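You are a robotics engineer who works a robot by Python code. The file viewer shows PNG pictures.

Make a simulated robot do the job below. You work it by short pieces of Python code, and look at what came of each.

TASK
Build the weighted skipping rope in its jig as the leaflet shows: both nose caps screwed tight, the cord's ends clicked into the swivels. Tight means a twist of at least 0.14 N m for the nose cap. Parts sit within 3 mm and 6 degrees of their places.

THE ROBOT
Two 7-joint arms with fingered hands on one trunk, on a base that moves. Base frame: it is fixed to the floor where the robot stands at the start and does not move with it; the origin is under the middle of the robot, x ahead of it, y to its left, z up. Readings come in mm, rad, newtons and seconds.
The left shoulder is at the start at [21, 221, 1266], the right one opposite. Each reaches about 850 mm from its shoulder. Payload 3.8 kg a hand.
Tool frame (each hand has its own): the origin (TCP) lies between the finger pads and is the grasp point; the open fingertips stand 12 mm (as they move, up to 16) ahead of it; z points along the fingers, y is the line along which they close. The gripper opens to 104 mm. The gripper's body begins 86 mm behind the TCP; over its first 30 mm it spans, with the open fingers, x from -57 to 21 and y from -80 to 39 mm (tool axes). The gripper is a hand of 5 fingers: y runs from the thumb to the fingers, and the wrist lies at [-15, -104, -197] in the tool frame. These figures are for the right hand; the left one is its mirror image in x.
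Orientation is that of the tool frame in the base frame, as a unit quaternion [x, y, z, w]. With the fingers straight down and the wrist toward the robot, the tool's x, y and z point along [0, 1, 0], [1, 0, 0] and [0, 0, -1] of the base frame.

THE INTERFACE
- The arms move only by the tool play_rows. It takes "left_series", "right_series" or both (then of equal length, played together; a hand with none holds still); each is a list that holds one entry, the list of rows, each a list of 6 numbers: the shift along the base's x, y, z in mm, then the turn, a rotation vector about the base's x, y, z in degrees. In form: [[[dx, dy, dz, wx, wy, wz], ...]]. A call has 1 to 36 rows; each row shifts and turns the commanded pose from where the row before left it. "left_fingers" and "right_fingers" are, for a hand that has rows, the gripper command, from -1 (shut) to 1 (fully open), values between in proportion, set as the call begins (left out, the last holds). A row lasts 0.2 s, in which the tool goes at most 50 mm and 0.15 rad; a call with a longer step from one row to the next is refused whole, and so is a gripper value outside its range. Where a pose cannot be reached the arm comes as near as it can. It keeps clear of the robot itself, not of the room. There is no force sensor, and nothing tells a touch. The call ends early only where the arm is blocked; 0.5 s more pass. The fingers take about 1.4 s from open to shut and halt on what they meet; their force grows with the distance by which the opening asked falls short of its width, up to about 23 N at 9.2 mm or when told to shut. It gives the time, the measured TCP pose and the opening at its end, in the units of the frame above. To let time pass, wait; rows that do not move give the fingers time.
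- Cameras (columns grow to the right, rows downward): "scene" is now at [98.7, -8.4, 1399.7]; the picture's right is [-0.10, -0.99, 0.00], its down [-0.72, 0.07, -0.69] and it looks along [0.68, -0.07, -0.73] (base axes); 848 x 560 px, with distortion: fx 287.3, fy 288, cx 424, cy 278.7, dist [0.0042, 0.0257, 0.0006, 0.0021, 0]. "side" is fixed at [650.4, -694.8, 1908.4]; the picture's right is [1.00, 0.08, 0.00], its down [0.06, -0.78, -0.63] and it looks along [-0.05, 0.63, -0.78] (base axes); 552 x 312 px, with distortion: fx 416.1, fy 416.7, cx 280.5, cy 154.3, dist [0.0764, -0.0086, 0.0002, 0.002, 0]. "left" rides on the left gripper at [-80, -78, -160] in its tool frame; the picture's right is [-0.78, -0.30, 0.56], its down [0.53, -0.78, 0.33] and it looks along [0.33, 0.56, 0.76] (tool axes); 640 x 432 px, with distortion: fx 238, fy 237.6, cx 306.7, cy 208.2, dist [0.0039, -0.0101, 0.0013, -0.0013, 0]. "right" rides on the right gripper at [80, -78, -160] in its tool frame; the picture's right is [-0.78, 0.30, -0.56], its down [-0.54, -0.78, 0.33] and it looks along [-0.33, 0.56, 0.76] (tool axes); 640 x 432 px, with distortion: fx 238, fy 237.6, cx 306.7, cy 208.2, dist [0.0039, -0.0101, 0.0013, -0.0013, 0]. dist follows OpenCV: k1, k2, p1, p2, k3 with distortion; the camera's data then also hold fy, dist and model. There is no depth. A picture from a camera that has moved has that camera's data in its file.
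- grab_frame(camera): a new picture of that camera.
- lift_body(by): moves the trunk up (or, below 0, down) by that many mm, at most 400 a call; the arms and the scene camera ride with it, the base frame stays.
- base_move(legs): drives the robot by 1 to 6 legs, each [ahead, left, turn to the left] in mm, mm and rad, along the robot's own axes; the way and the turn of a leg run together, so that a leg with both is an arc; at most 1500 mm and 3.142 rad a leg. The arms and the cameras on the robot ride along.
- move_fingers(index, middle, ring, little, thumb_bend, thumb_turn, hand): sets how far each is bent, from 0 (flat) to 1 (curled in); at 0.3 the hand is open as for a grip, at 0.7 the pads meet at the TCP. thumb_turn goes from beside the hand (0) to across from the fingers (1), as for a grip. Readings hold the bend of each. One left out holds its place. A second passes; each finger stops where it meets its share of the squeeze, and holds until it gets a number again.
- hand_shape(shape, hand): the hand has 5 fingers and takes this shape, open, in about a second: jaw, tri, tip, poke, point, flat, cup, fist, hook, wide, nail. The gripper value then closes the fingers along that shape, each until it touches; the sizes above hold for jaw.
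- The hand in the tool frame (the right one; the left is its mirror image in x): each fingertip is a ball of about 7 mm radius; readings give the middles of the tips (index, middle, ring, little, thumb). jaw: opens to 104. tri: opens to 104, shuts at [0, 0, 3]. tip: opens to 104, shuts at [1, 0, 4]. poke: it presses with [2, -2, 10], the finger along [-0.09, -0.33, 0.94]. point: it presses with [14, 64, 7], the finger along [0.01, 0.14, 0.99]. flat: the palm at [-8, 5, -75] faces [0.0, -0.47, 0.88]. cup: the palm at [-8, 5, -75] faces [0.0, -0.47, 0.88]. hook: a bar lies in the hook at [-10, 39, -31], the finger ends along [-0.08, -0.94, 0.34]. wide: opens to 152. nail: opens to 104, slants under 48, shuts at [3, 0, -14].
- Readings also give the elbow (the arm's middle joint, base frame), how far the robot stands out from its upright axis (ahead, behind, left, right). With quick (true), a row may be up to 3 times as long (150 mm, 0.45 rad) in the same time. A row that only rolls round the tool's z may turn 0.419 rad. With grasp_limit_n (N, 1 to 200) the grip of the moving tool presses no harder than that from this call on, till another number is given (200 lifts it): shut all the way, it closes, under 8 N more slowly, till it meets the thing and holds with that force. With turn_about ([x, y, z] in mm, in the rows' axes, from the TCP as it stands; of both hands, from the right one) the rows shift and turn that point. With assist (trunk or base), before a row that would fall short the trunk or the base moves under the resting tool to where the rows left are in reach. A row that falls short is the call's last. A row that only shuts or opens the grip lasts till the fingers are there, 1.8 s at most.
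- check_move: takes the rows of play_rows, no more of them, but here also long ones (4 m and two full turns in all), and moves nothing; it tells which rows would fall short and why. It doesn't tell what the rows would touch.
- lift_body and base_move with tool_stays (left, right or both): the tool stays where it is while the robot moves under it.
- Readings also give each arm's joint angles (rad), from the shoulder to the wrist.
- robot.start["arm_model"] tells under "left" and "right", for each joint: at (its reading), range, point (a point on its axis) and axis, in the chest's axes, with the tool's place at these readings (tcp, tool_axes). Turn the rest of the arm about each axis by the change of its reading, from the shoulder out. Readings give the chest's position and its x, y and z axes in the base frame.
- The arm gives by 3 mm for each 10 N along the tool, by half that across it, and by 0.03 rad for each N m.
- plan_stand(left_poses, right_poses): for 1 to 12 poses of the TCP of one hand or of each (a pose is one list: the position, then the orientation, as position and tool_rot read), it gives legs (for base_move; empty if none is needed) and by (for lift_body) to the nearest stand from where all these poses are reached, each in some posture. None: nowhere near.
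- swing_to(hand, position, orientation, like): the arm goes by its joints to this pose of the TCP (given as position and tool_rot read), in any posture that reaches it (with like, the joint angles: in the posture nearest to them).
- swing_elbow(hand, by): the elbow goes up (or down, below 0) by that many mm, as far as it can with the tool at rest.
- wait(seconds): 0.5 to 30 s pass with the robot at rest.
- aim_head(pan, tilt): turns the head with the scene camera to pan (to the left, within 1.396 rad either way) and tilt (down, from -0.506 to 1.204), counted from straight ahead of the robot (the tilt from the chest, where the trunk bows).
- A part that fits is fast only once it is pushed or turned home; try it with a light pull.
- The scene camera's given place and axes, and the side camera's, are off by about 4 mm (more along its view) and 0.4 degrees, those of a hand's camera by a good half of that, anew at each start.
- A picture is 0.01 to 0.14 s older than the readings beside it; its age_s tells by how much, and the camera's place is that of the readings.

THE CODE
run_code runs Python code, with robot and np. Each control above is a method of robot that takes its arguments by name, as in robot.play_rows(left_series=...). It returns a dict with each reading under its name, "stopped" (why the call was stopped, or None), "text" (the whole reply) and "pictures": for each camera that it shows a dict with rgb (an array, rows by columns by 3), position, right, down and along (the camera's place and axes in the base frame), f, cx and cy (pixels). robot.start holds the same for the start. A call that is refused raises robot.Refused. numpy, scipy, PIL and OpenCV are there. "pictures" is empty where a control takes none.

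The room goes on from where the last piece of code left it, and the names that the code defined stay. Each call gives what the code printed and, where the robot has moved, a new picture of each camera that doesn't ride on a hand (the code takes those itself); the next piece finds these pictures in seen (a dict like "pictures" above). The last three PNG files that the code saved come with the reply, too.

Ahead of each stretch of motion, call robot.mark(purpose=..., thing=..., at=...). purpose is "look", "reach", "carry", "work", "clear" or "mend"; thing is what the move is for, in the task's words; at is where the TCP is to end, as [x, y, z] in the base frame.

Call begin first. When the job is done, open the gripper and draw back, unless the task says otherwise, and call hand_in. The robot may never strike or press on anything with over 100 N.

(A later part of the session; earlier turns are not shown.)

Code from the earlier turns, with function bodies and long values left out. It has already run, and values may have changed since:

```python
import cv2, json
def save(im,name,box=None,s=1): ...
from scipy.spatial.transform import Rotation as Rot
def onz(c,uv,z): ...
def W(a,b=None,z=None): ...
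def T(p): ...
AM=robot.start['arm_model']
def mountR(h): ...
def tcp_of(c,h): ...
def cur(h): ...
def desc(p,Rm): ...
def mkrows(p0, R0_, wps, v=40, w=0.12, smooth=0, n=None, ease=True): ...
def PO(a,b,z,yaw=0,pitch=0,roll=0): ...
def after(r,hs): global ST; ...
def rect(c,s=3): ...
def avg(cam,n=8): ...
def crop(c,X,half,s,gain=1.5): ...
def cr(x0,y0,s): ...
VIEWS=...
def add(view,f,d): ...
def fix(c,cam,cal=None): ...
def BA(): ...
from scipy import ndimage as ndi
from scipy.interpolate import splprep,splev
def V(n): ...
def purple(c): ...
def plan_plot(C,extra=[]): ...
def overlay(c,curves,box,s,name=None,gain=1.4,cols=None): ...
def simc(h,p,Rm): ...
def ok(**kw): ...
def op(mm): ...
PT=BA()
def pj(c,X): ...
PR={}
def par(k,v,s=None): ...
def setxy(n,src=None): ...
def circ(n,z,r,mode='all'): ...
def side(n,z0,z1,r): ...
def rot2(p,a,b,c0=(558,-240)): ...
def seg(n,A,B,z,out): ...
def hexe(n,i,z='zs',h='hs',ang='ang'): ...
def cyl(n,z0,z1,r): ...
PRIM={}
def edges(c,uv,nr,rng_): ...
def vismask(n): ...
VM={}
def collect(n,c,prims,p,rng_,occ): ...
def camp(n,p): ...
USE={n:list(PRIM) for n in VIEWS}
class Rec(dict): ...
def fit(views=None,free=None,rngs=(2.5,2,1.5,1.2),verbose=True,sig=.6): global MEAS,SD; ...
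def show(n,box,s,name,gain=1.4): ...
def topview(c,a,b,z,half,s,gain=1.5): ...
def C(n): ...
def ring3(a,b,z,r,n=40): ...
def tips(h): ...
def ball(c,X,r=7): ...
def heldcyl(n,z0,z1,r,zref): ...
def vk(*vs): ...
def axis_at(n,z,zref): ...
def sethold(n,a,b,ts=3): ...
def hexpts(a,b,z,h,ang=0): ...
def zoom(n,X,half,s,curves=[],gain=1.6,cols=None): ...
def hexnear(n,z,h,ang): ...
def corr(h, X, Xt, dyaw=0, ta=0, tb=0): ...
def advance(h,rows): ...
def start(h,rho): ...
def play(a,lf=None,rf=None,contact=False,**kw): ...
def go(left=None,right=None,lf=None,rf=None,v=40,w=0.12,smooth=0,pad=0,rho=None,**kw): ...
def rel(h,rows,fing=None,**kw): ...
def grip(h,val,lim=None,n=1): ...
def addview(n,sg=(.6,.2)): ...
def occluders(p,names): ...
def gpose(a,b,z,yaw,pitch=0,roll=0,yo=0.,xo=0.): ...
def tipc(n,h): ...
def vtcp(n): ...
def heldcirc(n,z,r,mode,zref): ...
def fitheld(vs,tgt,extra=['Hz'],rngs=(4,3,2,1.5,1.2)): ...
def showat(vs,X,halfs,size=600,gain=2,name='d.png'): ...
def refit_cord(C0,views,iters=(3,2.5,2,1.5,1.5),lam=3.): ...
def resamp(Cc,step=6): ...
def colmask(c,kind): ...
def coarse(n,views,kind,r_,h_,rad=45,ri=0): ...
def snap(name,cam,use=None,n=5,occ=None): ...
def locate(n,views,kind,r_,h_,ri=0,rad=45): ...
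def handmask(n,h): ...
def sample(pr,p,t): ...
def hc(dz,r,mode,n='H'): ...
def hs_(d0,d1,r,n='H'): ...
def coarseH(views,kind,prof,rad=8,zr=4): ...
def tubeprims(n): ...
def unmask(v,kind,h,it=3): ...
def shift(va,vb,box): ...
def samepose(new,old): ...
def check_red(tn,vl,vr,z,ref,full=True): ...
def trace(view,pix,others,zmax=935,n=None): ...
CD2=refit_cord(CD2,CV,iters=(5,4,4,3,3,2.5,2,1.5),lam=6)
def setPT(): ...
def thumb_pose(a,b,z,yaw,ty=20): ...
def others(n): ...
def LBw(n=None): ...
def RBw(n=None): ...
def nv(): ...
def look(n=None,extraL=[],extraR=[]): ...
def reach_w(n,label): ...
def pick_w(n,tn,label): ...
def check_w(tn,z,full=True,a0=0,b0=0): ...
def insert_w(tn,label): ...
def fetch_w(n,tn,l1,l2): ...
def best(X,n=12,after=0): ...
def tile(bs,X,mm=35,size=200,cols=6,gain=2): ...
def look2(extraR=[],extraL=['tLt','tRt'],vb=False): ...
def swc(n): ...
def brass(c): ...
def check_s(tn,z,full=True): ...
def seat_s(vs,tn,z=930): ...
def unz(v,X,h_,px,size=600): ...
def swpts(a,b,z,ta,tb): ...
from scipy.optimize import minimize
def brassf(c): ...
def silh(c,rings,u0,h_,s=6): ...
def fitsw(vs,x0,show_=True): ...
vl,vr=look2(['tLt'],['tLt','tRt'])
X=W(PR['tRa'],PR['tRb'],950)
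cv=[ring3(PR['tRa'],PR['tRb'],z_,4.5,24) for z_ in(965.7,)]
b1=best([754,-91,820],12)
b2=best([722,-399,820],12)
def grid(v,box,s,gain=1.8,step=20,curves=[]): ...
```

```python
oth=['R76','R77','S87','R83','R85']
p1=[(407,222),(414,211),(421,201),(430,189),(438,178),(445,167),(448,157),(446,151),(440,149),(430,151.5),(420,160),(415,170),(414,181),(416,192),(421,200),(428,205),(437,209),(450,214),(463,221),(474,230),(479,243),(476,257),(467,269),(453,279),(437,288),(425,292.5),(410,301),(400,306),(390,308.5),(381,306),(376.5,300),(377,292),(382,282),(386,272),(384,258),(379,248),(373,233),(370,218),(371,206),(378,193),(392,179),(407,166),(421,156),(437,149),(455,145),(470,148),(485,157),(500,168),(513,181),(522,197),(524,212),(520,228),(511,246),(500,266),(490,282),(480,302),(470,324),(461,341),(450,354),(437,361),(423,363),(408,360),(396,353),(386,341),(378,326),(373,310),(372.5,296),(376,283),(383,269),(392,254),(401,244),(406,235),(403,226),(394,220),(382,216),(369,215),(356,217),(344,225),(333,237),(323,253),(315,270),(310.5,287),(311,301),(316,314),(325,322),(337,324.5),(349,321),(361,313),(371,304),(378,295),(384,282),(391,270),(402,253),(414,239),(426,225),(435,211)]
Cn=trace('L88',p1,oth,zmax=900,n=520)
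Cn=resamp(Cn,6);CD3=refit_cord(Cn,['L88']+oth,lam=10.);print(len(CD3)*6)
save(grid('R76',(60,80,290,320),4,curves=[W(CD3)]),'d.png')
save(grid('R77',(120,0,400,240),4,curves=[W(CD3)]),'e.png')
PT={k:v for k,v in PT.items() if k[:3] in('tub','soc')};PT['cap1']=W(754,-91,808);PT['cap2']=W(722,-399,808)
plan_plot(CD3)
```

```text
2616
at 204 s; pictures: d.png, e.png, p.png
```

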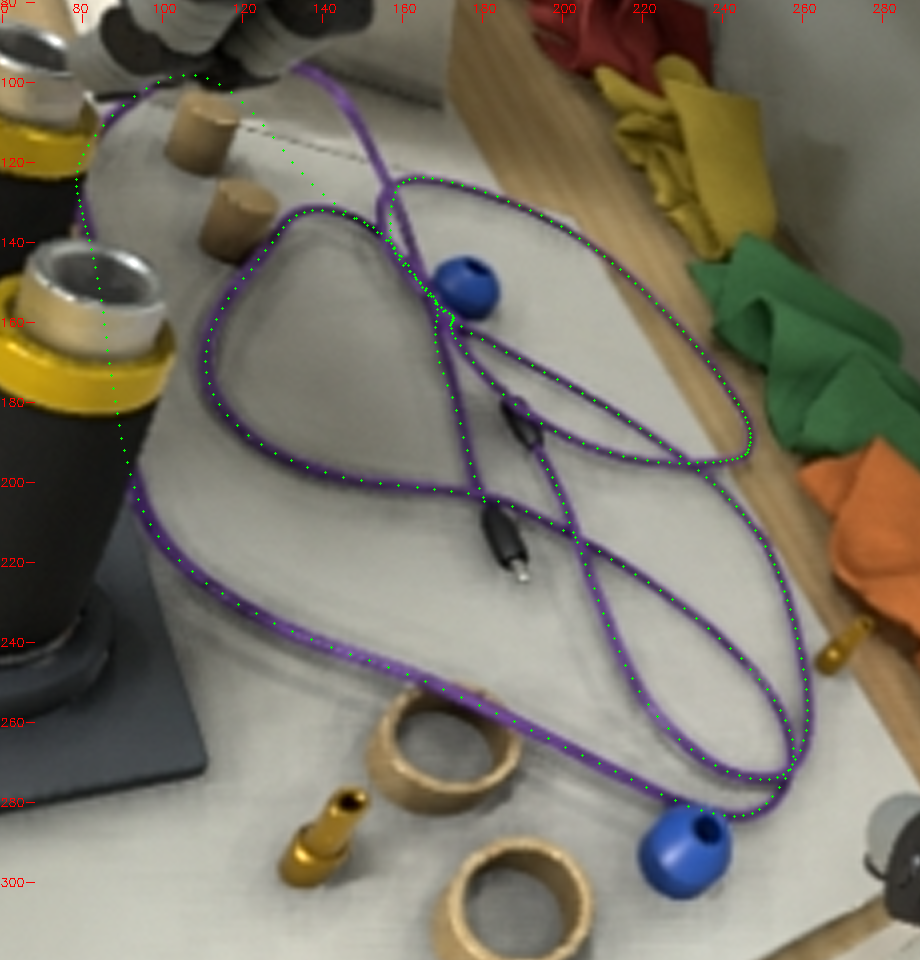

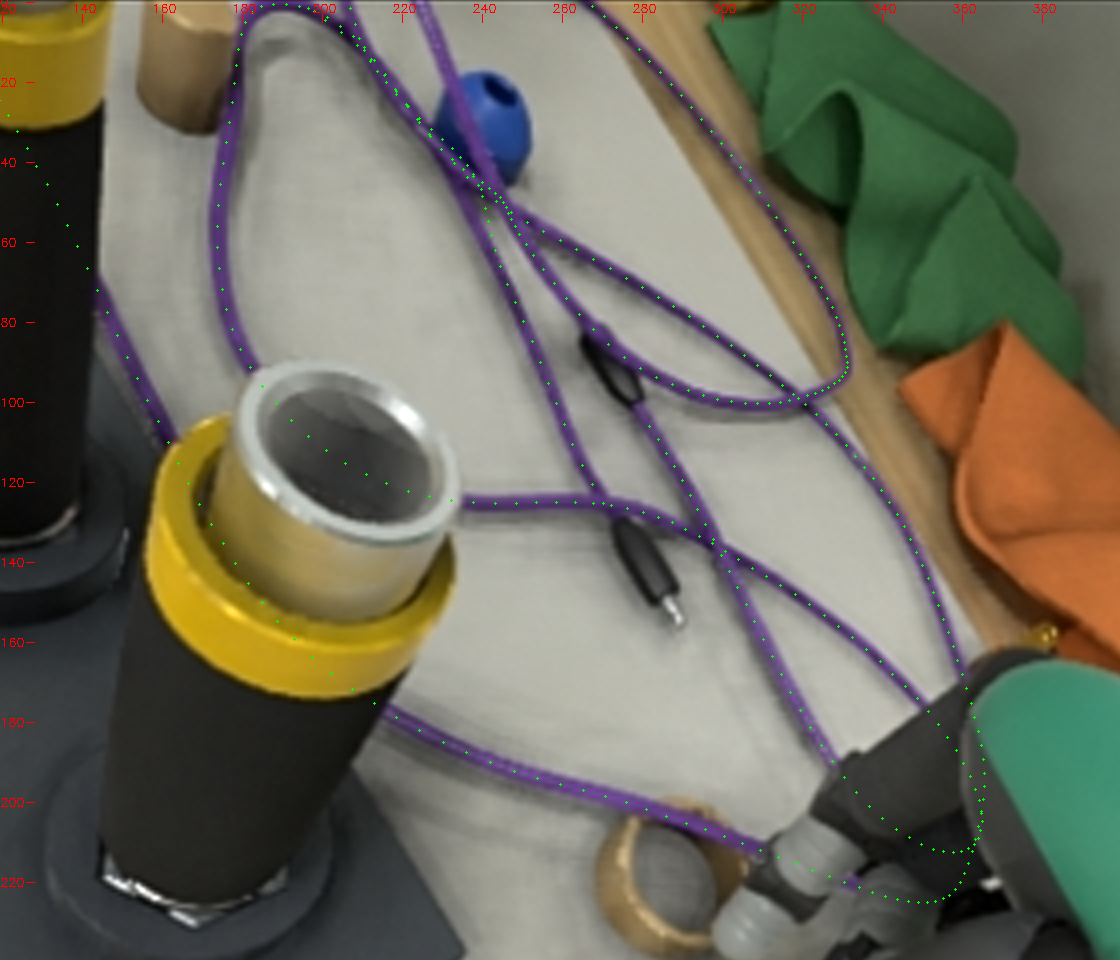

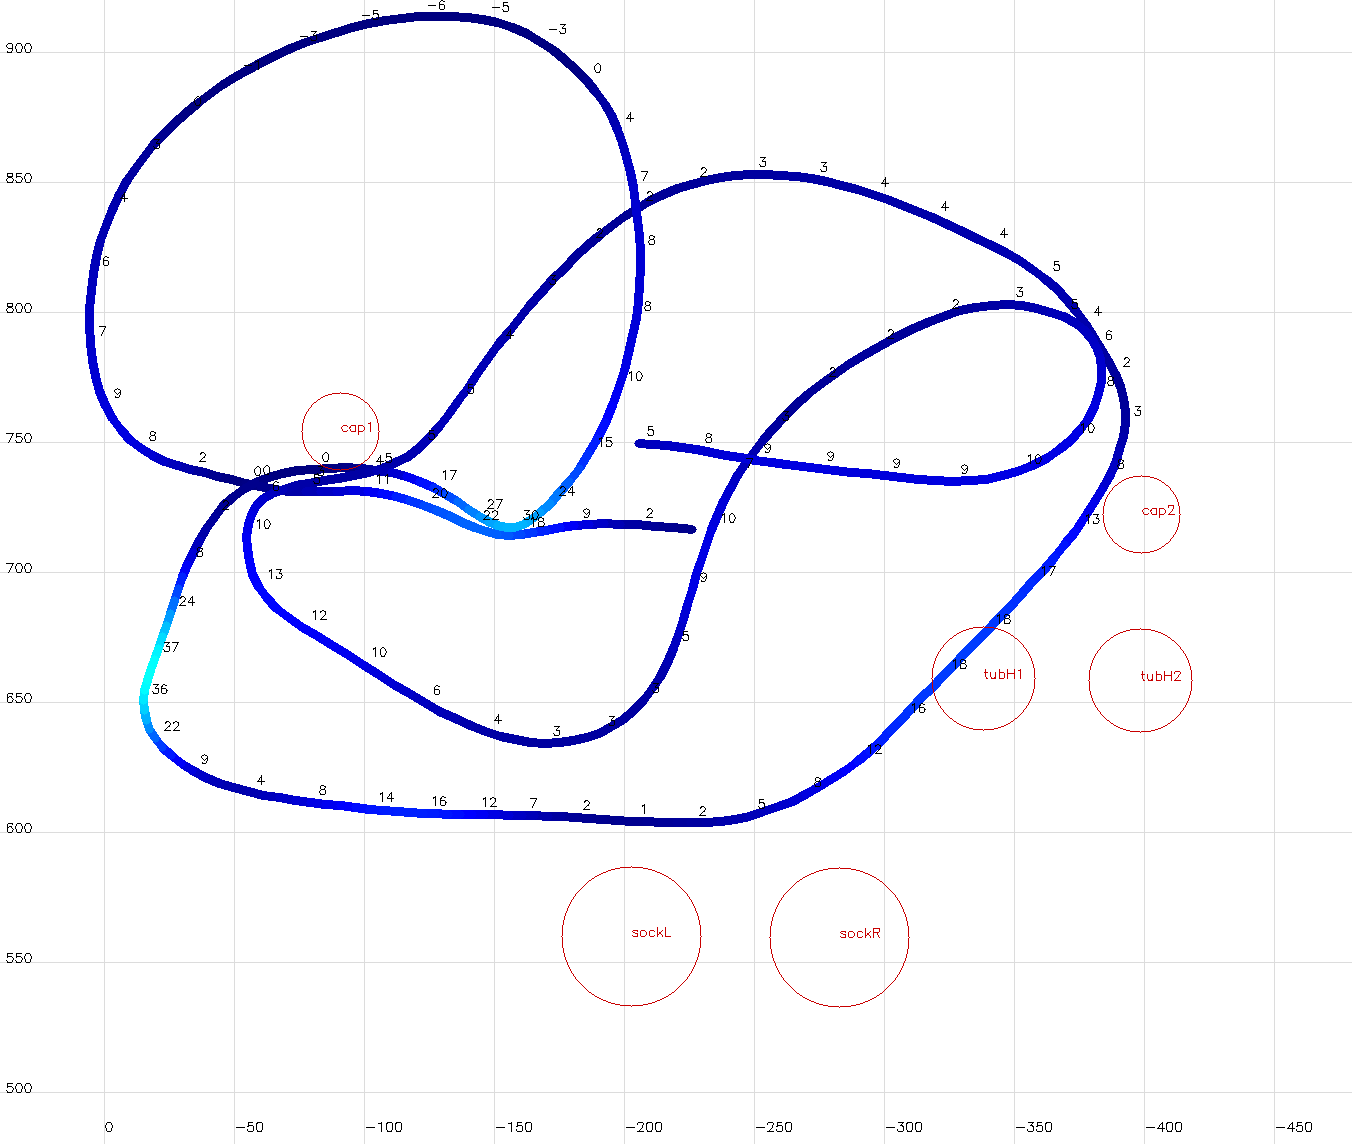

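```python
def poly(pix,n=200):
    pix=np.array(pix,float);tck,_=splprep(pix.T,s=0,k=3);return np.array(splev(np.linspace(0,1,n),tck)).T
from scipy.spatial import cKDTree
def trace2(v,pix,oth,zmin=809,zmax=900,n=100):
    px=poly(pix,n);zs=np.arange(zmin,zmax,.5);cL=C(v);XX=np.array([[onz(cL,p,z) for z in (zmin,zmax)] for p in px]);XX=XX[:,:1]+(XX[:,1:]-XX[:,:1])*((zs-zmin)/(zmax-zmin))[None,:,None]
    cost=0
    for o,pp in oth:
        uv=pj(C(o),XX.reshape(-1,3));d=cKDTree(poly(pp,600)).query(uv)[0];cost=cost+np.minimum(d,6).reshape(n,-1)
    Dm=.05*(zs[:,None]-zs[None])**2;acc=cost[0].copy();bp=[]
    for i in range(1,n):
        t=acc[None]+Dm;bp.append(t.argmin(1));acc=t.min(1)+cost[i]
    j=acc.argmin();js=[j]
    for b in bp[::-1]: j=b[j];js.append(j)
    return T(ndi.gaussian_filter1d(XX[np.arange(n),js[::-1]],1.5,axis=0,mode='nearest'))
i0=p1.index((480,302));i1=p1.index((369,215))
arch=trace2('L88',p1[i0:i1+1],[('R76',[(85,160),(81,140),(80,125),(84,112),(95,102),(112,95),(125,94),(134,96),(143,103),(152,116),(158,128),(163,142),(168,153),(174,165),(185,178),(196,187),(212,193),(231,195)]),('R77',[(220,-12),(225,0),(232,20),(240,38),(247,54),(256,68),(268,81),(284,94),(302,101),(319,99)])])
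print(arch[::4].round(0))
lead=trace2('L88',p1[p1.index((337,324.5)):],[('R76',[(163,124),(156,127),(155,135),(159,144),(166,153),(170,163),(174,180),(179,201),(181,206)]),('R77',[(204,-6),(208,8),(218,22),(228,35),(238,50),(248,72),(258,97),(268,120),(273,129)])],n=60)
print(lead[::4].round(0))
j0=np.argmin(np.linalg.norm(CD3-arch[0],axis=1));d=np.linalg.norm(CD3-arch[-1],axis=1);d[:j0]=1e9;j1=np.argmin(d);j2=np.argmin(np.linalg.norm(CD3-lead[0],axis=1))
CD3=resamp(np.vstack([CD3[:j0-1],arch,CD3[j1+2:j2-1],lead]),6);CD3=refit_cord(CD3,['L88']+oth,iters=(1.5,1.2),lam=20.)
plan_plot(CD3)
# caps
def cappts(a,b,z,ta=0,tb=0):
    t=np.linspace(0,2*np.pi,32,endpoint=False);Rr=Rot.from_rotvec(np.radians([-tb,ta,0])).as_matrix()
    return [np.c_[rr*np.cos(t),rr*np.sin(t),np.full(32,dz)]@Rr.T+[a,b,z] for rr,dz in((PR['crs'],0),(PR['crs'],PR['czs']-PR['zm']),(PR['crt'],PR['czt']-PR['zm']),(PR['crh'],PR['czt']-PR['zm']))]
par('cap1a',754);par('cap1b',-91);par('cap2a',722);par('cap2b',-399);par('crs',15,1);par('czs',819,2);par('crt',7.5,1);par('czt',833,2);par('crh',5.3,1)
for n in('cap1','cap2'): PRIM[n]=[circ(n,'zm','crs','near'),side(n,'zm','czs','crs'),circ(n,'czs','crs','near'),circ(n,'czt','crh','all')]
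vs1=['L39','L48','R4','R10','R76'];vs2=['R38','R41','R76','L88','R35','R26']
allv=sorted(set(vs1+vs2));keep={v:list(USE[v]) for v in allv}
for v in allv: USE[v]=['cap1']*(v in vs1)+['cap2']*(v in vs2)
fit(allv,free=['cap1a','cap1b','cap2a','cap2b','crs','czs','czt','crh'],rngs=(3,2,1.5,1.2))
ims=[]
for n,vs in(('cap1',vs1+['L88']),('cap2',vs2)):
    for v in vs[:6]:
        X=W(PR[n+'a'],PR[n+'b'],820);z=(X-C(v)['position'])@C(v)['along'];h_=int(28*238/z)
        ims.append(cv2.resize(np.ascontiguousarray(zoom(v,X,h_,150/h_,[W(q) for q in cappts(PR[n+'a'],PR[n+'b'],PR['zm'])],2)),(300,300)))
save(np.vstack([np.hstack(ims[i:i+4]) for i in(0,4,8)]),'c.png')
for v in allv: USE[v]=keep[v]
```

```text
[[ 609. -108.  818.]
 [ 611.  -98.  814.]
 [ 613.  -86.  810.]
 [ 614.  -73.  809.]
 [ 615.  -60.  809.]
 [ 619.  -48.  810.]
 [ 623.  -36.  815.]
 [ 628.  -27.  823.]
 [ 635.  -20.  831.]
 [ 643.  -16.  839.]
 [ 650.  -16.  848.]
 [ 657.  -19.  856.]
 [ 663.  -24.  864.]
 [ 669.  -30.  871.]
 [ 676.  -39.  877.]
 [ 682.  -50.  880.]
 [ 688.  -64.  879.]
 [ 696.  -82.  870.]
 [ 702. -100.  864.]
 [ 703. -117.  862.]
 [ 708. -139.  851.]
 [ 722. -165.  836.]
 [ 751. -190.  824.]
 [ 784. -203.  817.]
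 [ 814. -206.  816.]]
[[ 759.   -2.  818.]
 [ 747.  -13.  819.]
 [ 738.  -26.  819.]
 [ 732.  -39.  819.]
 [ 727.  -53.  819.]
 [ 727.  -69.  816.]
 [ 726.  -84.  819.]
 [ 724.  -98.  822.]
 [ 720. -112.  827.]
 [ 725. -132.  819.]
 [ 729. -151.  811.]
 [ 726. -169.  810.]
 [ 723. -185.  809.]
 [ 719. -202.  809.]
 [ 716. -219.  811.]]
L39 47 mad 0.24 [-0.11  0.44 -0.16  0.22  0.05 -0.1 ]
L48 51 mad 0.21 [-0.73  0.74 -0.66  0.28  0.1   0.04]
L88 15 mad 0.2 [ 0.22  0.06  0.23  0.08 -0.09 -0.17]
R10 11 mad 0.85 [0. 0. 0. 0. 0. 0.]
R26 9 mad 0.66 [0. 0. 0. 0. 0. 0.]
R35 21 mad 0.86 [ 0.13 -0.15  0.01 -0.08 -0.06 -0.01]
R38 39 mad 0.23 [-0.28  0.61  0.07  0.02  0.02  0.  ]
R4 16 mad 0.79 [ 0.46  0.26  0.31 -0.06 -0.08 -0.01]
R41 39 mad 0.13 [-0.03  0.29 -0.44  0.01 -0.06 -0.04]
R76 50 mad 0.19 [-0.13  0.92 -0.62 -0.08 -0.04 -0.03]
cap1a 754.0(0.1), cap1b -92.8(0.1), cap2a 723.7(0.2), cap2b -398.8(0.1), crh 5.8(0.1), crs 14.9(0.1), czs 819.5(0.3), czt 831.5(0.2)
at 204 s; pictures: p.png, c.png
```

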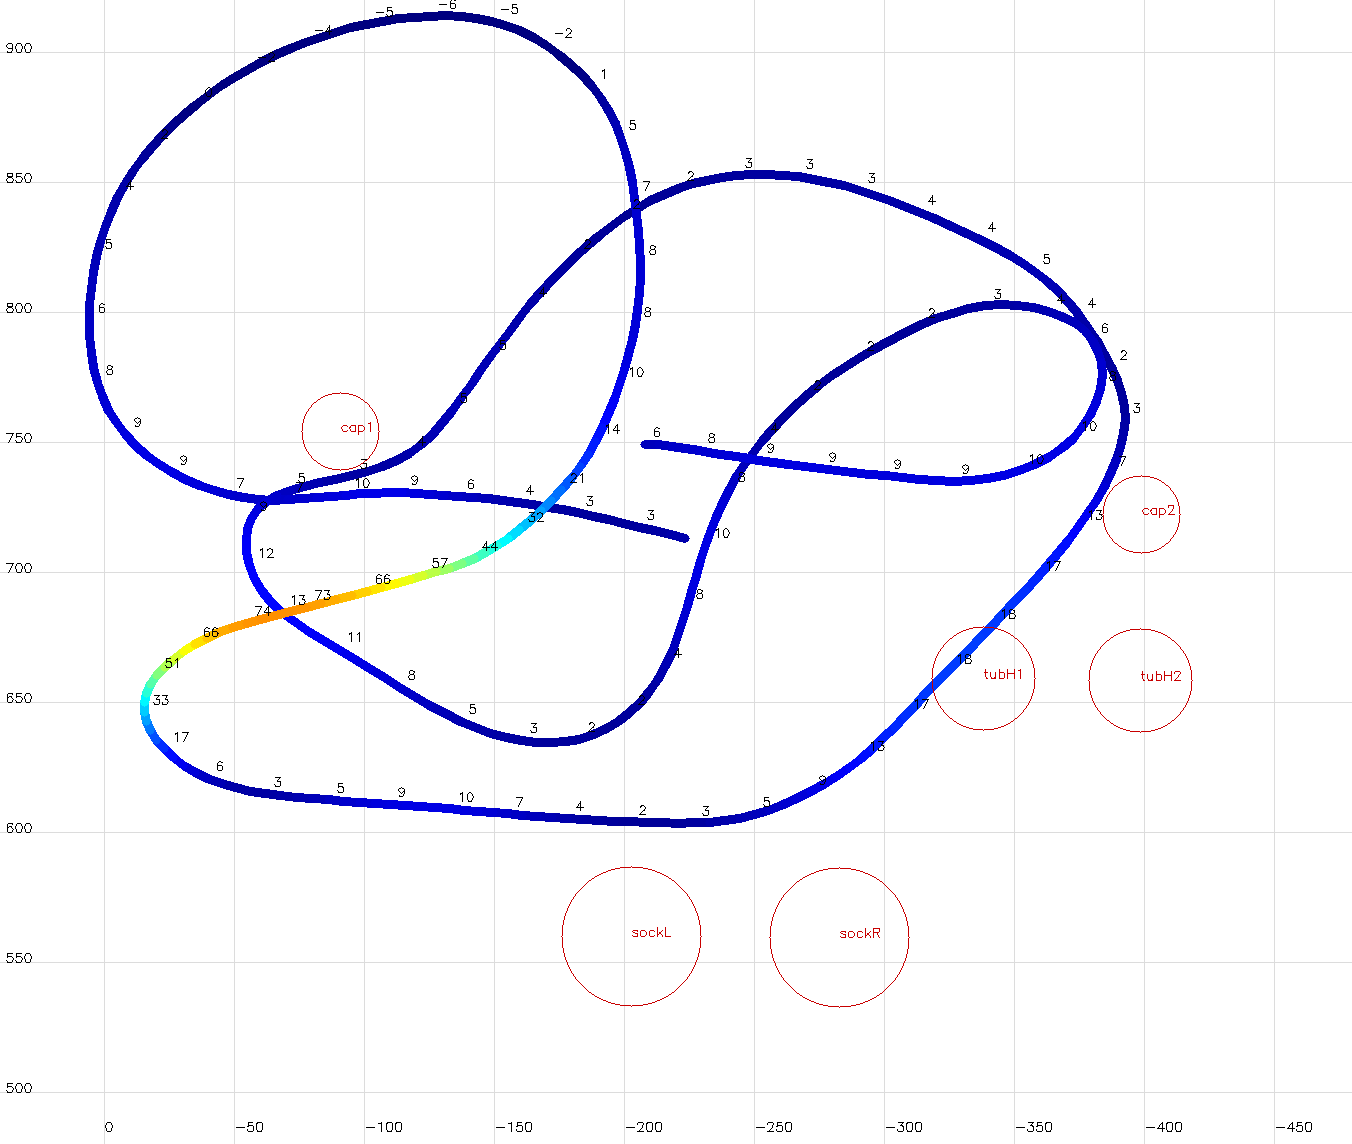

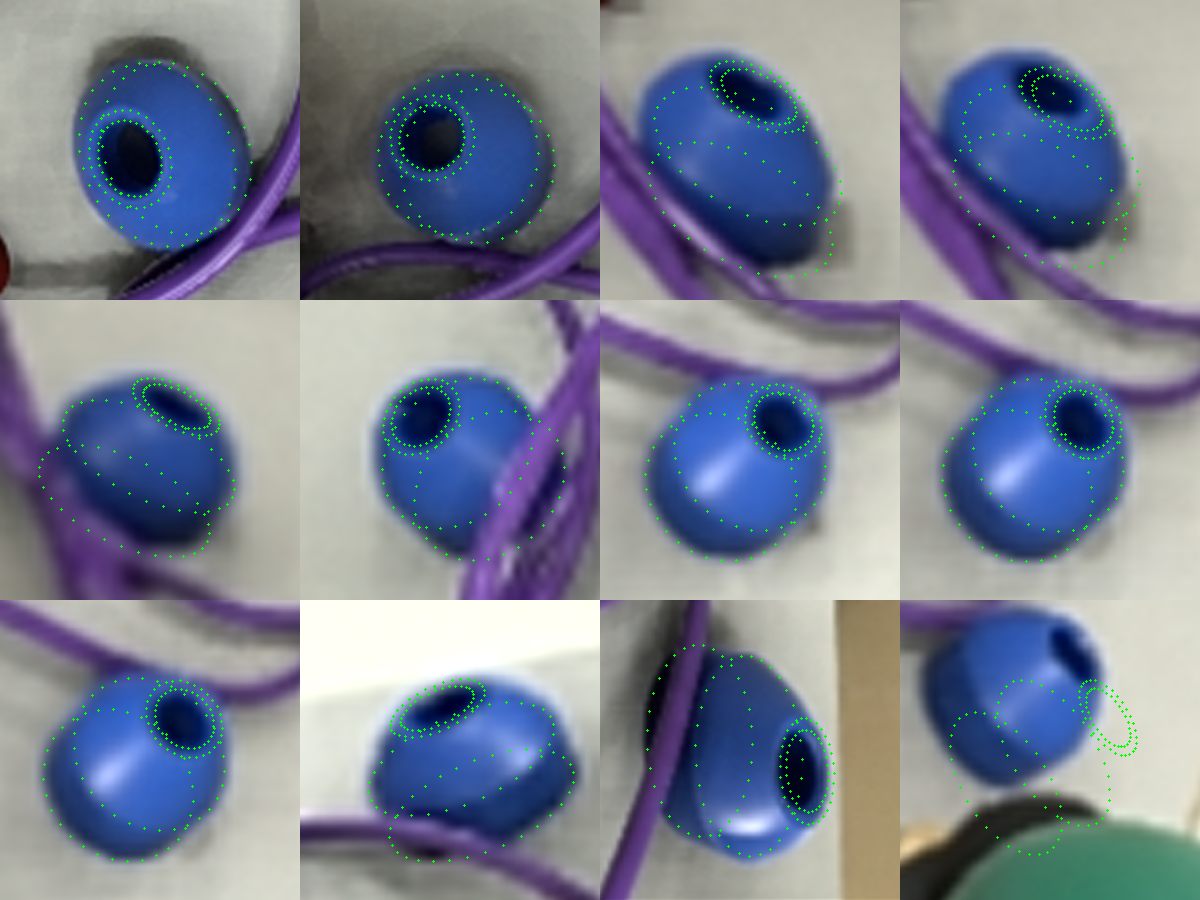

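```python
print(AM['right']['range']);print(AM['left']['range'])
import re
def sweep(h,tn,y0,y1,z=945,pre=[]):
    a,b=PR[tn+'a'],PR[tn+'b'];rows=mkrows(*cur(h),pre+[PO(a,b,z,y0)],150,.45)
    n0=len(rows);N=36-n0;ax=[0,0,0,0,0,(y1-y0)/N]
    t=robot.check_move(**{h+'_series':[rows+[ax]*N]})['text'];print(h,tn,y0,y1,'n0',n0,'step',(y1-y0)/N,t[:420])
sweep('right','tR',30,170);sweep('right','tR',30,-120)
sweep('left','tL',-40,-180);sweep('left','tL',-40,110)
```

```text
[[-1.15192, 2.96706], [-0.40143, 2.56563], [-2.56563, 2.56563], [0.03491, 2.51327], [-2.86234, 2.86234], [-2.00713, 2.00713], [-3.00197, 3.00197]]
[[-1.15192, 2.96706], [-0.40143, 2.56563], [-2.56563, 2.56563], [0.03491, 2.51327], [-2.86234, 2.86234], [-2.00713, 2.00713], [-3.00197, 3.00197]]
right tR 30 170 n0 1 step 4.0 every row is in reach
right fingertips at the last pose, as now bent (base frame): [[595.0, -126.0, 941.0], [619.0, -116.0, 993.0], [620.0, -99.0, 1001.0], [622.0, -88.0, 1008.0], [638.0, -122.0, 942.0]]
right tR 30 -120 n0 1 step -4.285714285714286 right hand would fall short: row 30, 31, 32, 33, 34, 35, 36 (row 30: joint 6, 7 at its end (1 is at the shoulder); short by 1.0 mm and 0.07 rad; another posture of the arm reaches the last pose; with assist the robot looks for a place from which the rows are in reach)
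right fingertips at the last pose, as now bent (base frame): [[611.0, -144.0, 941.0], [609.0, -118.0, 993.0], [594.0, -112.0, 1001.0], [584.0, -106.0, 
left tL -40 -180 n0 2 step -4.117647058823529 every row is in reach
left fingertips at the last pose, as now bent (base frame): [[572.0, -42.0, 941.0], [576.0, -57.0, 941.0], [606.0, -67.0, 1001.0], [610.0, -77.0, 1007.0], [613.0, -39.0, 942.0]]
left tL -40 110 n0 2 step 4.411764705882353 left hand would fall short: row 26, 27, 28, 29, 30, 31, 32, 33, 34, 35, 36 (row 26: the arm would meet the other arm; short by 0.0 mm and 0.105 rad; another posture of the arm reaches the last pose; with assist the robot looks for a place from which the rows are in reach)
left fingertips at the last pose, as now bent (base frame): [[588.0, -23.0, 941.0], [575.0, -33.0, 941.0], [577.0, -64.0, 1001.0], [568.0, -72.0, 1
at 204 s; pictures: scene, side
```

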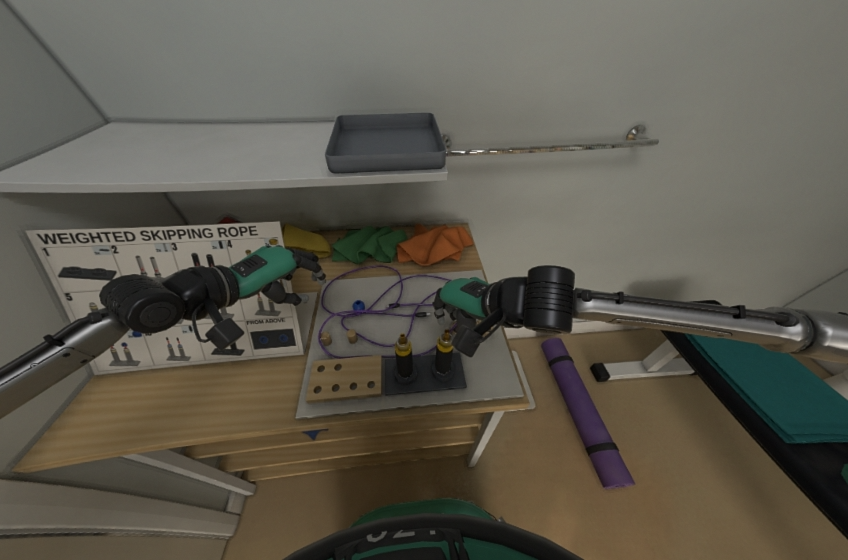

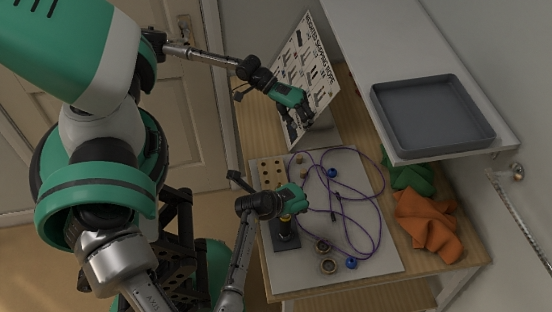

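```python
CY=-34
tg=gpose(PR['cap2a'],PR['cap2b'],PR['zm']+12,CY,2,yo=0)
pre=(tg[0]+[0,0,29],tg[1])
wp=[PO(568,-288,990,28,5,3),PO(620,-330,985,8,3,1),PO(705,-385,900,-27,2),PO(722,-398,865,CY,2),pre]
assert ok(right=wp+[tg])
robot.mark(purpose='reach',thing='nose cap',at=tg[0].tolist())
r=robot.hand_shape(shape='tri',hand='right');print(r['right_fingertips'],r['right_opening'])
r=go(right=wp,rf=op(42),v=32,w=.13);print(r['right_fingertips'])
vl,vr=look2([],['tLt','tRt'])
PRIM['cap2']=[circ('cap2','zm','crs','near'),side('cap2','zm','czs','crs'),circ('cap2','czs','crs','near'),circ('cap2','czt','crh','all')]
USE[vr].append('cap2');USE[vl].append('cap2');fit([vl,vr],free=['cap2a','cap2b'],rngs=(3,2.5,1.5,1.2))
p,Rm=vtcp(vr);print(desc(p,Rm),Rm.T@(W(PR['cap2a'],PR['cap2b'],820)-p))
save(np.hstack([VIEWS[vl][1]['rgb'],VIEWS[vr][1]['rgb']]),'d.png')
save(zoom(vr,W(PR['cap2a'],PR['cap2b'],825),70,6,[W(q) for q in cappts(PR['cap2a'],PR['cap2b'],PR['zm'])],1.8),'c.png')
```

```text
[[8.6, 56.8, 3.6], [-8.5, 51.5, 4.9], [-25.3, -6.8, -55.4], [-35.9, -9.0, -62.5], [-0.4, -58.3, 2.0]] 92.2
right 108 cam-tcp [ 722.6 -398.9  850.6  -33.9    2.3   -0.1] read [ 724.8 -400.2  852.6  -34.     2.3   -0.1] open 42.6 q [1.005, 0.672, -1.407, 1.562, 0.396, -1.353, 1.651] elbow [ 404. -581. 1130.]
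   err [-1.1 -0.   1.4] [-0.3 -0.2  0.1]
[[8.2, 27.2, 4.2], [-9.1, 27.6, 3.8], [-25.3, -6.8, -55.4], [-35.9, -9.0, -62.5], [-0.1, -29.0, 2.5]]
L89 290 mad 0.17 [ 0.28  0.04  0.27  0.08 -0.08 -0.18]
R89 130 mad 0.33 [ 0.79 -0.12 -0.26 -0.08 -0.2  -0.19]
cap2a 722.8(0.3), cap2b -399.3(0.3)
[ 722.6 -399.8  851.7  -34.1    2.5   -0.2] [ 0.63066252 -1.56867558 31.6387308 ]
at 208 s; pictures: scene, side, d.png, c.png
```

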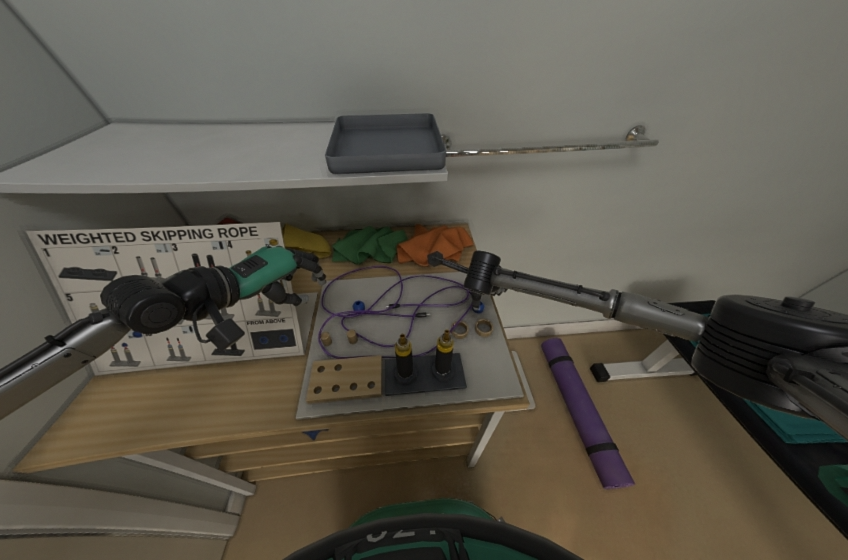

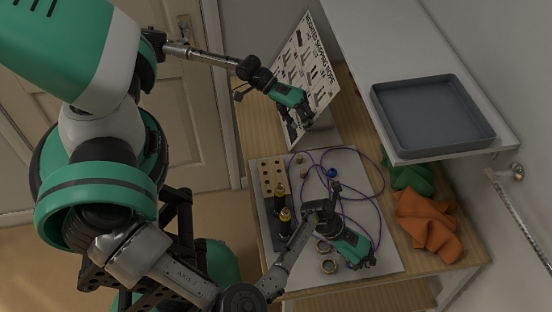

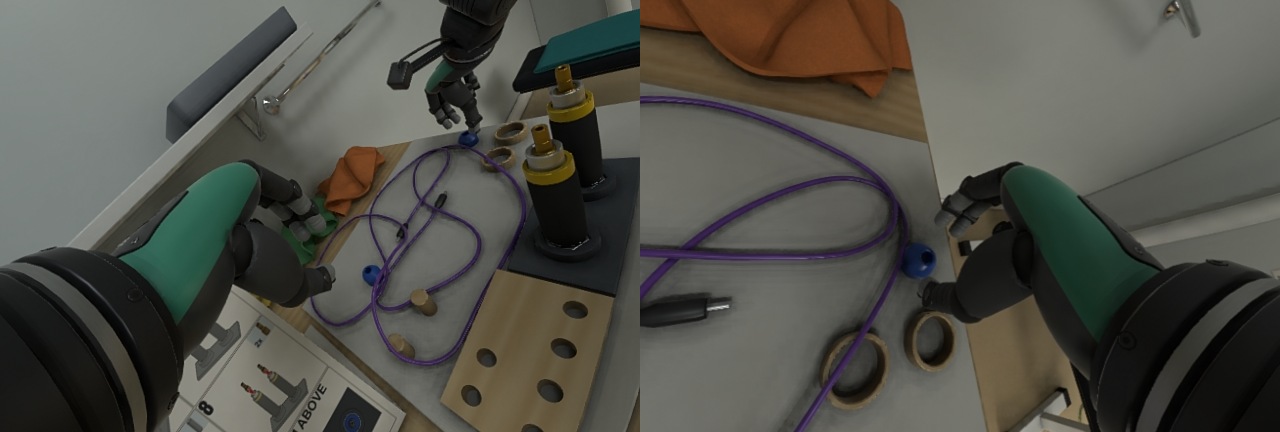

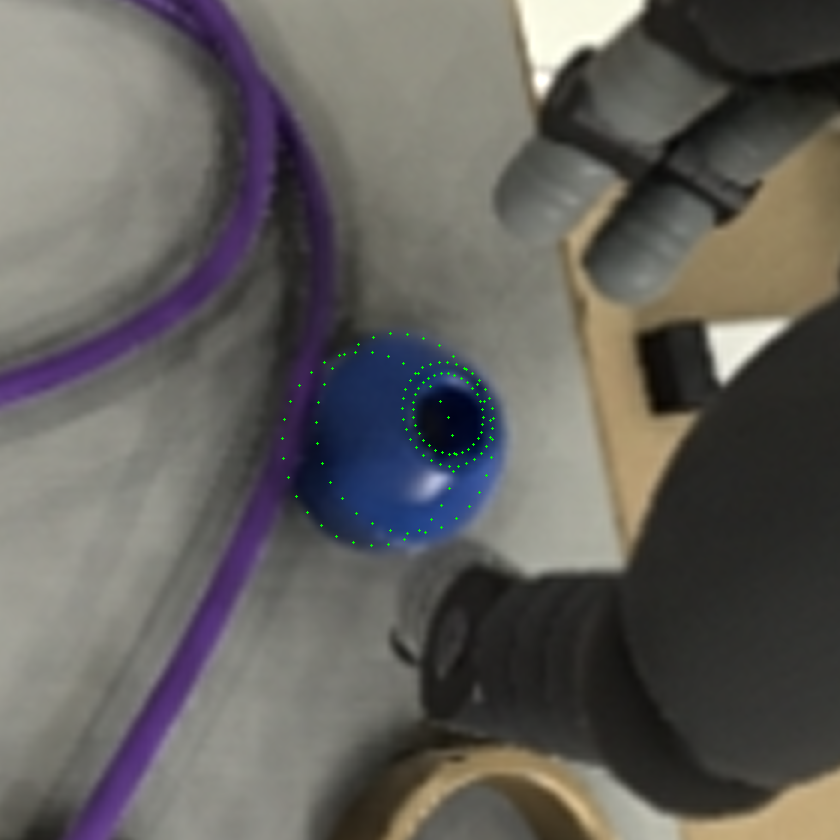

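```python
def bluef(c):
    a=ndi.gaussian_filter(c['rgb'].astype(float),(.4,.4,0));R_,G_,B_=a[...,0],a[...,1],a[...,2]
    d=B_-(R_*.5+G_*.5);s=R_+G_+B_+15
    f=np.clip(d/s/.26,0,1)*(G_>R_*.98)
    return f
CPF=[14.9,11.,12.3,17.5,7.3,24.]
def cappts(a,b,z,ta=0,tb=0,pf=None,hole=False):
    pf=CPF if pf is None else pf
    t=np.linspace(0,2*np.pi,32,endpoint=False);Rr=Rot.from_rotvec(np.radians([-tb,ta,0])).as_matrix()
    return [np.c_[rr*np.cos(t),rr*np.sin(t),np.full(32,dz)]@Rr.T+[a,b,z] for rr,dz in[(pf[0],0),(pf[0],pf[1]),(pf[2],pf[3]),(pf[4],pf[5])]+hole*[(5.5,pf[5])]]
def silh1(c,pts,u0,h_,s=5):
    m=np.zeros((2*h_*s,2*h_*s),np.uint8);uv=(pj(c,W(np.vstack(pts)))-(u0-h_)+.5)*s-.5
    cv2.fillConvexPoly(m,cv2.convexHull(np.round(uv*16).astype(np.int32)),255,cv2.LINE_8,4)
    return m.reshape(2*h_,s,2*h_,s).mean((1,3))/255
def capdata(v,X,occ=None):
    c=C(v);X=W(X);u0=pj(c,X[None])[0].round().astype(int);h_=int(26*238/((X-c['position'])@c['along'])*np.linalg.norm(X-c['position'])/((X-c['position'])@c['along']))
    def cut(im):
        im=np.pad(im,((200,200),(200,200)));return im[u0[1]-h_+200:u0[1]+h_+200,u0[0]-h_+200:u0[0]+h_+200]
    f=cut(bluef(c));a=c['rgb'].astype(float);pu=(a[...,0]>a[...,1]*1.1)&(a[...,2]>a[...,1]*1.25)
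    w=cut(1.-ndi.binary_dilation(pu,iterations=1))
    if occ is not None: w=w*cut(1.-occ)
    return c,u0,h_,f,w
def capcost(D,pts): return sum(-(silh1(c,pts,u0,h_)*(f-.5)*w).sum() for c,u0,h_,f,w in D)
def nm(cost,x0,st):
    x0=np.array(x0,float)
    for k in(1,.4): x0=minimize(cost,x0,method='Nelder-Mead',options=dict(initial_simplex=np.vstack([x0,x0+k*np.diag(st)]),xatol=.03,fatol=.05,maxfev=900)).x
    return x0
D2=[capdata(v,[723,-399,820]) for v in['R89','L88','R76','R41']];D1=[capdata(v,[754,-92,820]) for v in['L39']];D3=[capdata(v,[754,-92,820]) for v in['L48']]
pf=lambda x:[x[6],11,x[7],17.5,x[8],x[9]]
x=nm(lambda x:capcost(D2,cappts(x[0],x[1],PR['zm'],pf=pf(x)))+capcost(D1,cappts(x[2],x[3],PR['zm'],pf=pf(x)))+capcost(D3,cappts(x[4],x[5],PR['zm'],pf=pf(x))),[723,-400,754,-92,754,-92,14.9,12.5,7.5,24],[1,1,1,1,1,1,.4,.5,.5,.7]);print(x.round(2))
CPF=pf(x)
ims=[]
for v,xx in[('R89',x[:2]),('L88',x[:2]),('R76',x[:2]),('R41',x[:2]),('L39',x[2:4]),('L48',x[4:6])]:
    X=W(*xx,820);z=(X-C(v)['position'])@C(v)['along'];h_=int(26*238/z);ims.append(cv2.resize(np.ascontiguousarray(zoom(v,X,h_,200/h_,[W(q) for q in cappts(*xx,PR['zm'],hole=True)],2)),(400,400)))
save(np.vstack([np.hstack(ims[:3]),np.hstack(ims[3:])]),'c.png')
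x2=nm(lambda x:capcost(D2[:1],cappts(x[0],x[1],PR['zm'])),x[:2],[1,1]);print(x2)
```

```text
[ 722.8  -398.8   753.39  -91.77  754.02  -91.94   14.99   11.99    7.85   24.  ]
[ 721.93790339 -399.71791483]
at 208 s; pictures: c.png
```

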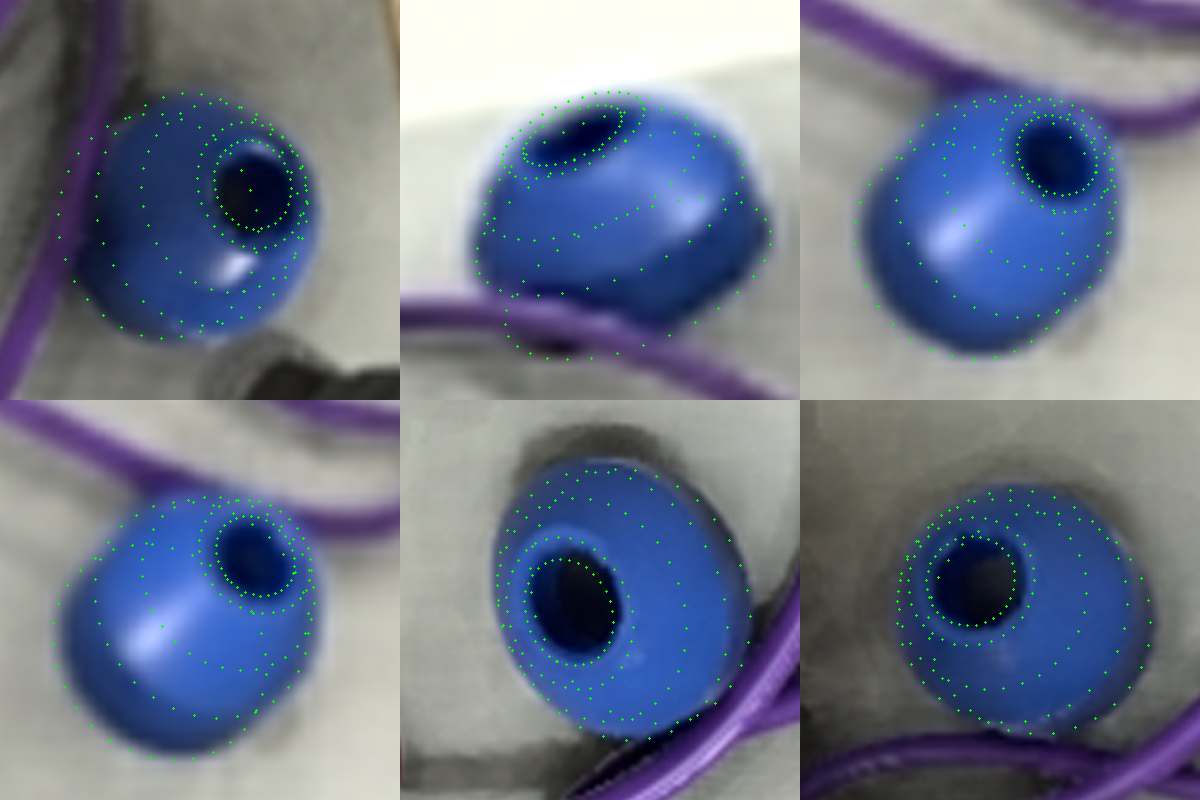

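```python
PR['cap2a'],PR['cap2b']=722.1,-399.5
p,Rm=vtcp(vr);d=T(gpose(PR['cap2a'],PR['cap2b'],PR['zm']+12.3,CY,2,yo=-.5)[0]-p);print(d)
r=rel('right',[[d[0]*.5,d[1]*.5,d[2]*.35],[d[0]*.4,d[1]*.4,d[2]*.4],[0,0,d[2]*.18],[0,0,d[2]*.07]],contact=True)
vl,vr=look2();p,Rm=vtcp(vr)
x2=nm(lambda x,D=[capdata(vr,[722,-399.5,820],VM[vr]&(bluef(C(vr))<.5))]:capcost(D,cappts(x[0],x[1],PR['zm'])),[722,-399.5],[1,1]);print(x2)
e=Rm.T@(W(*x2,816)-p);print(desc(p,Rm),e,r['right_fingertips'],T(tips('right')).round(1))
X=W(*x2,820);save(np.hstack([zoom(vr,X,60,5,[W(q) for q in cappts(*x2,PR['zm'],hole=True)],1.8),zoom(vl,X,30,10,[],1.8)]),'c.png')
```

```text
[ -0.08128506   0.05048427 -31.13176172]
right 109 cam-tcp [ 724.6 -399.   820.2  -33.8    2.3   -0.1] read [ 725.3 -398.7  821.7  -33.8    2.4   -0. ] open 42.8 q [0.983, 0.637, -1.445, 1.485, 0.368, -1.29, 1.684] elbow [ 403. -573. 1120.]
   err [ 1.2 -0.2  1.9] [-0.2 -0.2  0.2]
[ 723.44592285 -399.27850342]
[ 724.6 -400.1  821.   -33.8    2.4   -0.2] [ 0.06312397 -1.61355534  4.94001859] [[8.2, 27.2, 4.2], [-9.1, 27.6, 3.8], [-25.3, -6.8, -55.4], [-35.9, -9.0, -62.5], [-0.1, -29.0, 2.5]] [[ 751.9 -407.4  817.1]
 [ 742.6 -422.   817.5]
 [ 703.1 -415.   875.3]
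 [ 695.1 -422.4  882.3]
 [ 700.5 -383.1  816.5]]
at 209 s; pictures: scene, side, c.png
```

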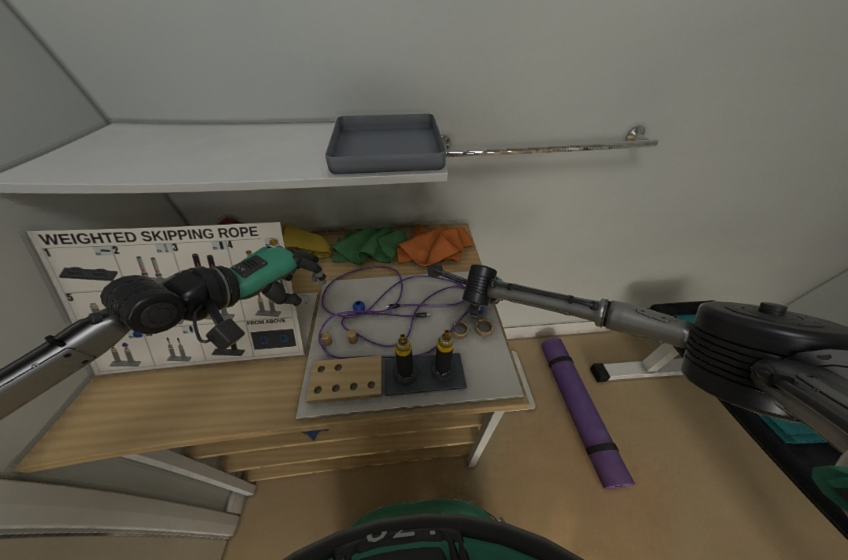

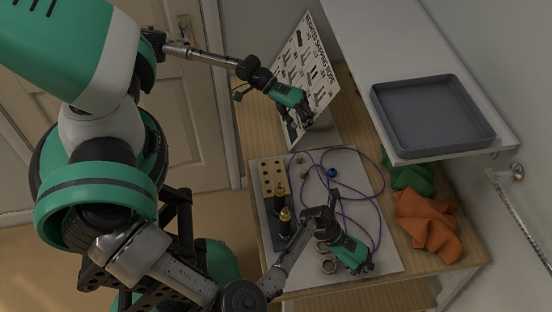

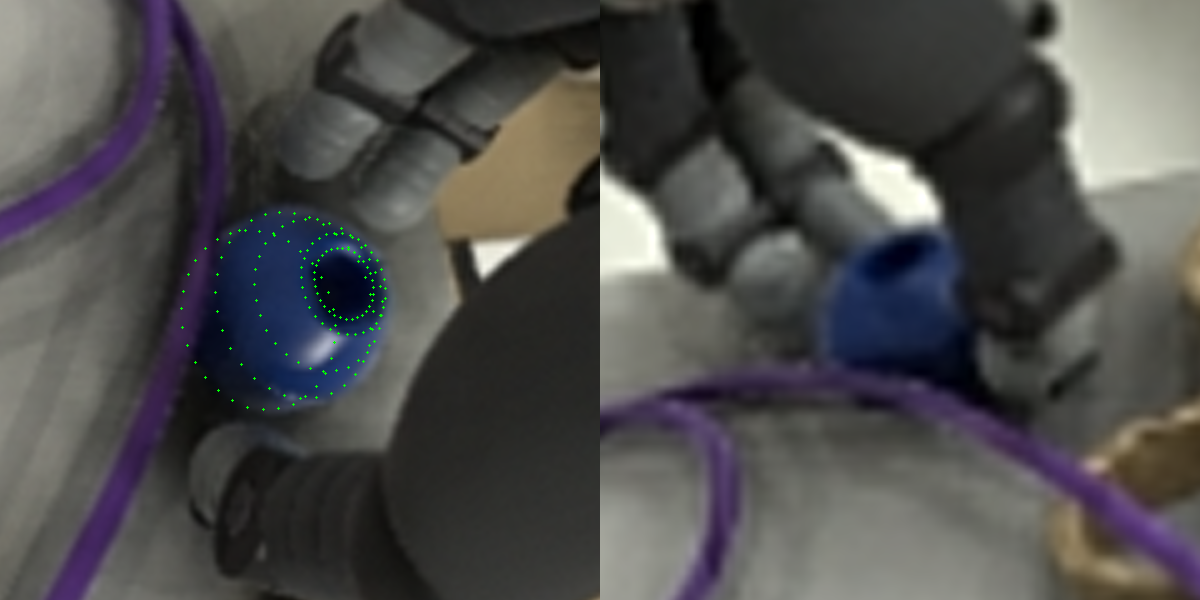

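```python
r=rel('right',[[-.3,.1,-1.2]]+[[0,0,0]]*4,-1,contact=True,grasp_limit_n=12);print(r['right_fingertips'],T(tips('right')).round(1))
vl,vr=look2();p,Rm=vtcp(vr);print(desc(p,Rm))
X=W(*x2,820);save(np.hstack([zoom(vr,X,60,5,[W(q) for q in cappts(*x2,PR['zm'],hole=True)],1.8),zoom(vl,X,30,10,[],1.8)]),'c.png')
print('left cam',T(C(vl)['position']))
```

```text
right 110 cam-tcp [ 722.8 -397.2  819.8  -33.8    2.2    0.1] read [ 723.9 -399.3  821.4  -33.8    2.2    0.1] open 24.9 q [0.983, 0.639, -1.443, 1.485, 0.37, -1.288, 1.684] elbow [ 407. -574. 1120.]
   err [-0.3  1.5  2.6] [-0.  -0.3  0.2]
[[8.3, 16.9, 3.4], [-9.2, 15.8, 3.2], [-24.5, -7.4, -57.1], [-35.5, -7.9, -62.4], [0.0, -23.4, 3.1]] [[ 741.5 -399.8  817. ]
 [ 730.9 -413.7  817.2]
 [ 701.1 -412.4  876.5]
 [ 694.4 -421.1  881.7]
 [ 703.4 -384.3  815.8]]
[ 723.  -397.8  821.4  -34.     2.5    0.1]
left cam [ 494.08804717   -6.46143548 1114.09047093]
at 211 s; pictures: scene, side, c.png
```

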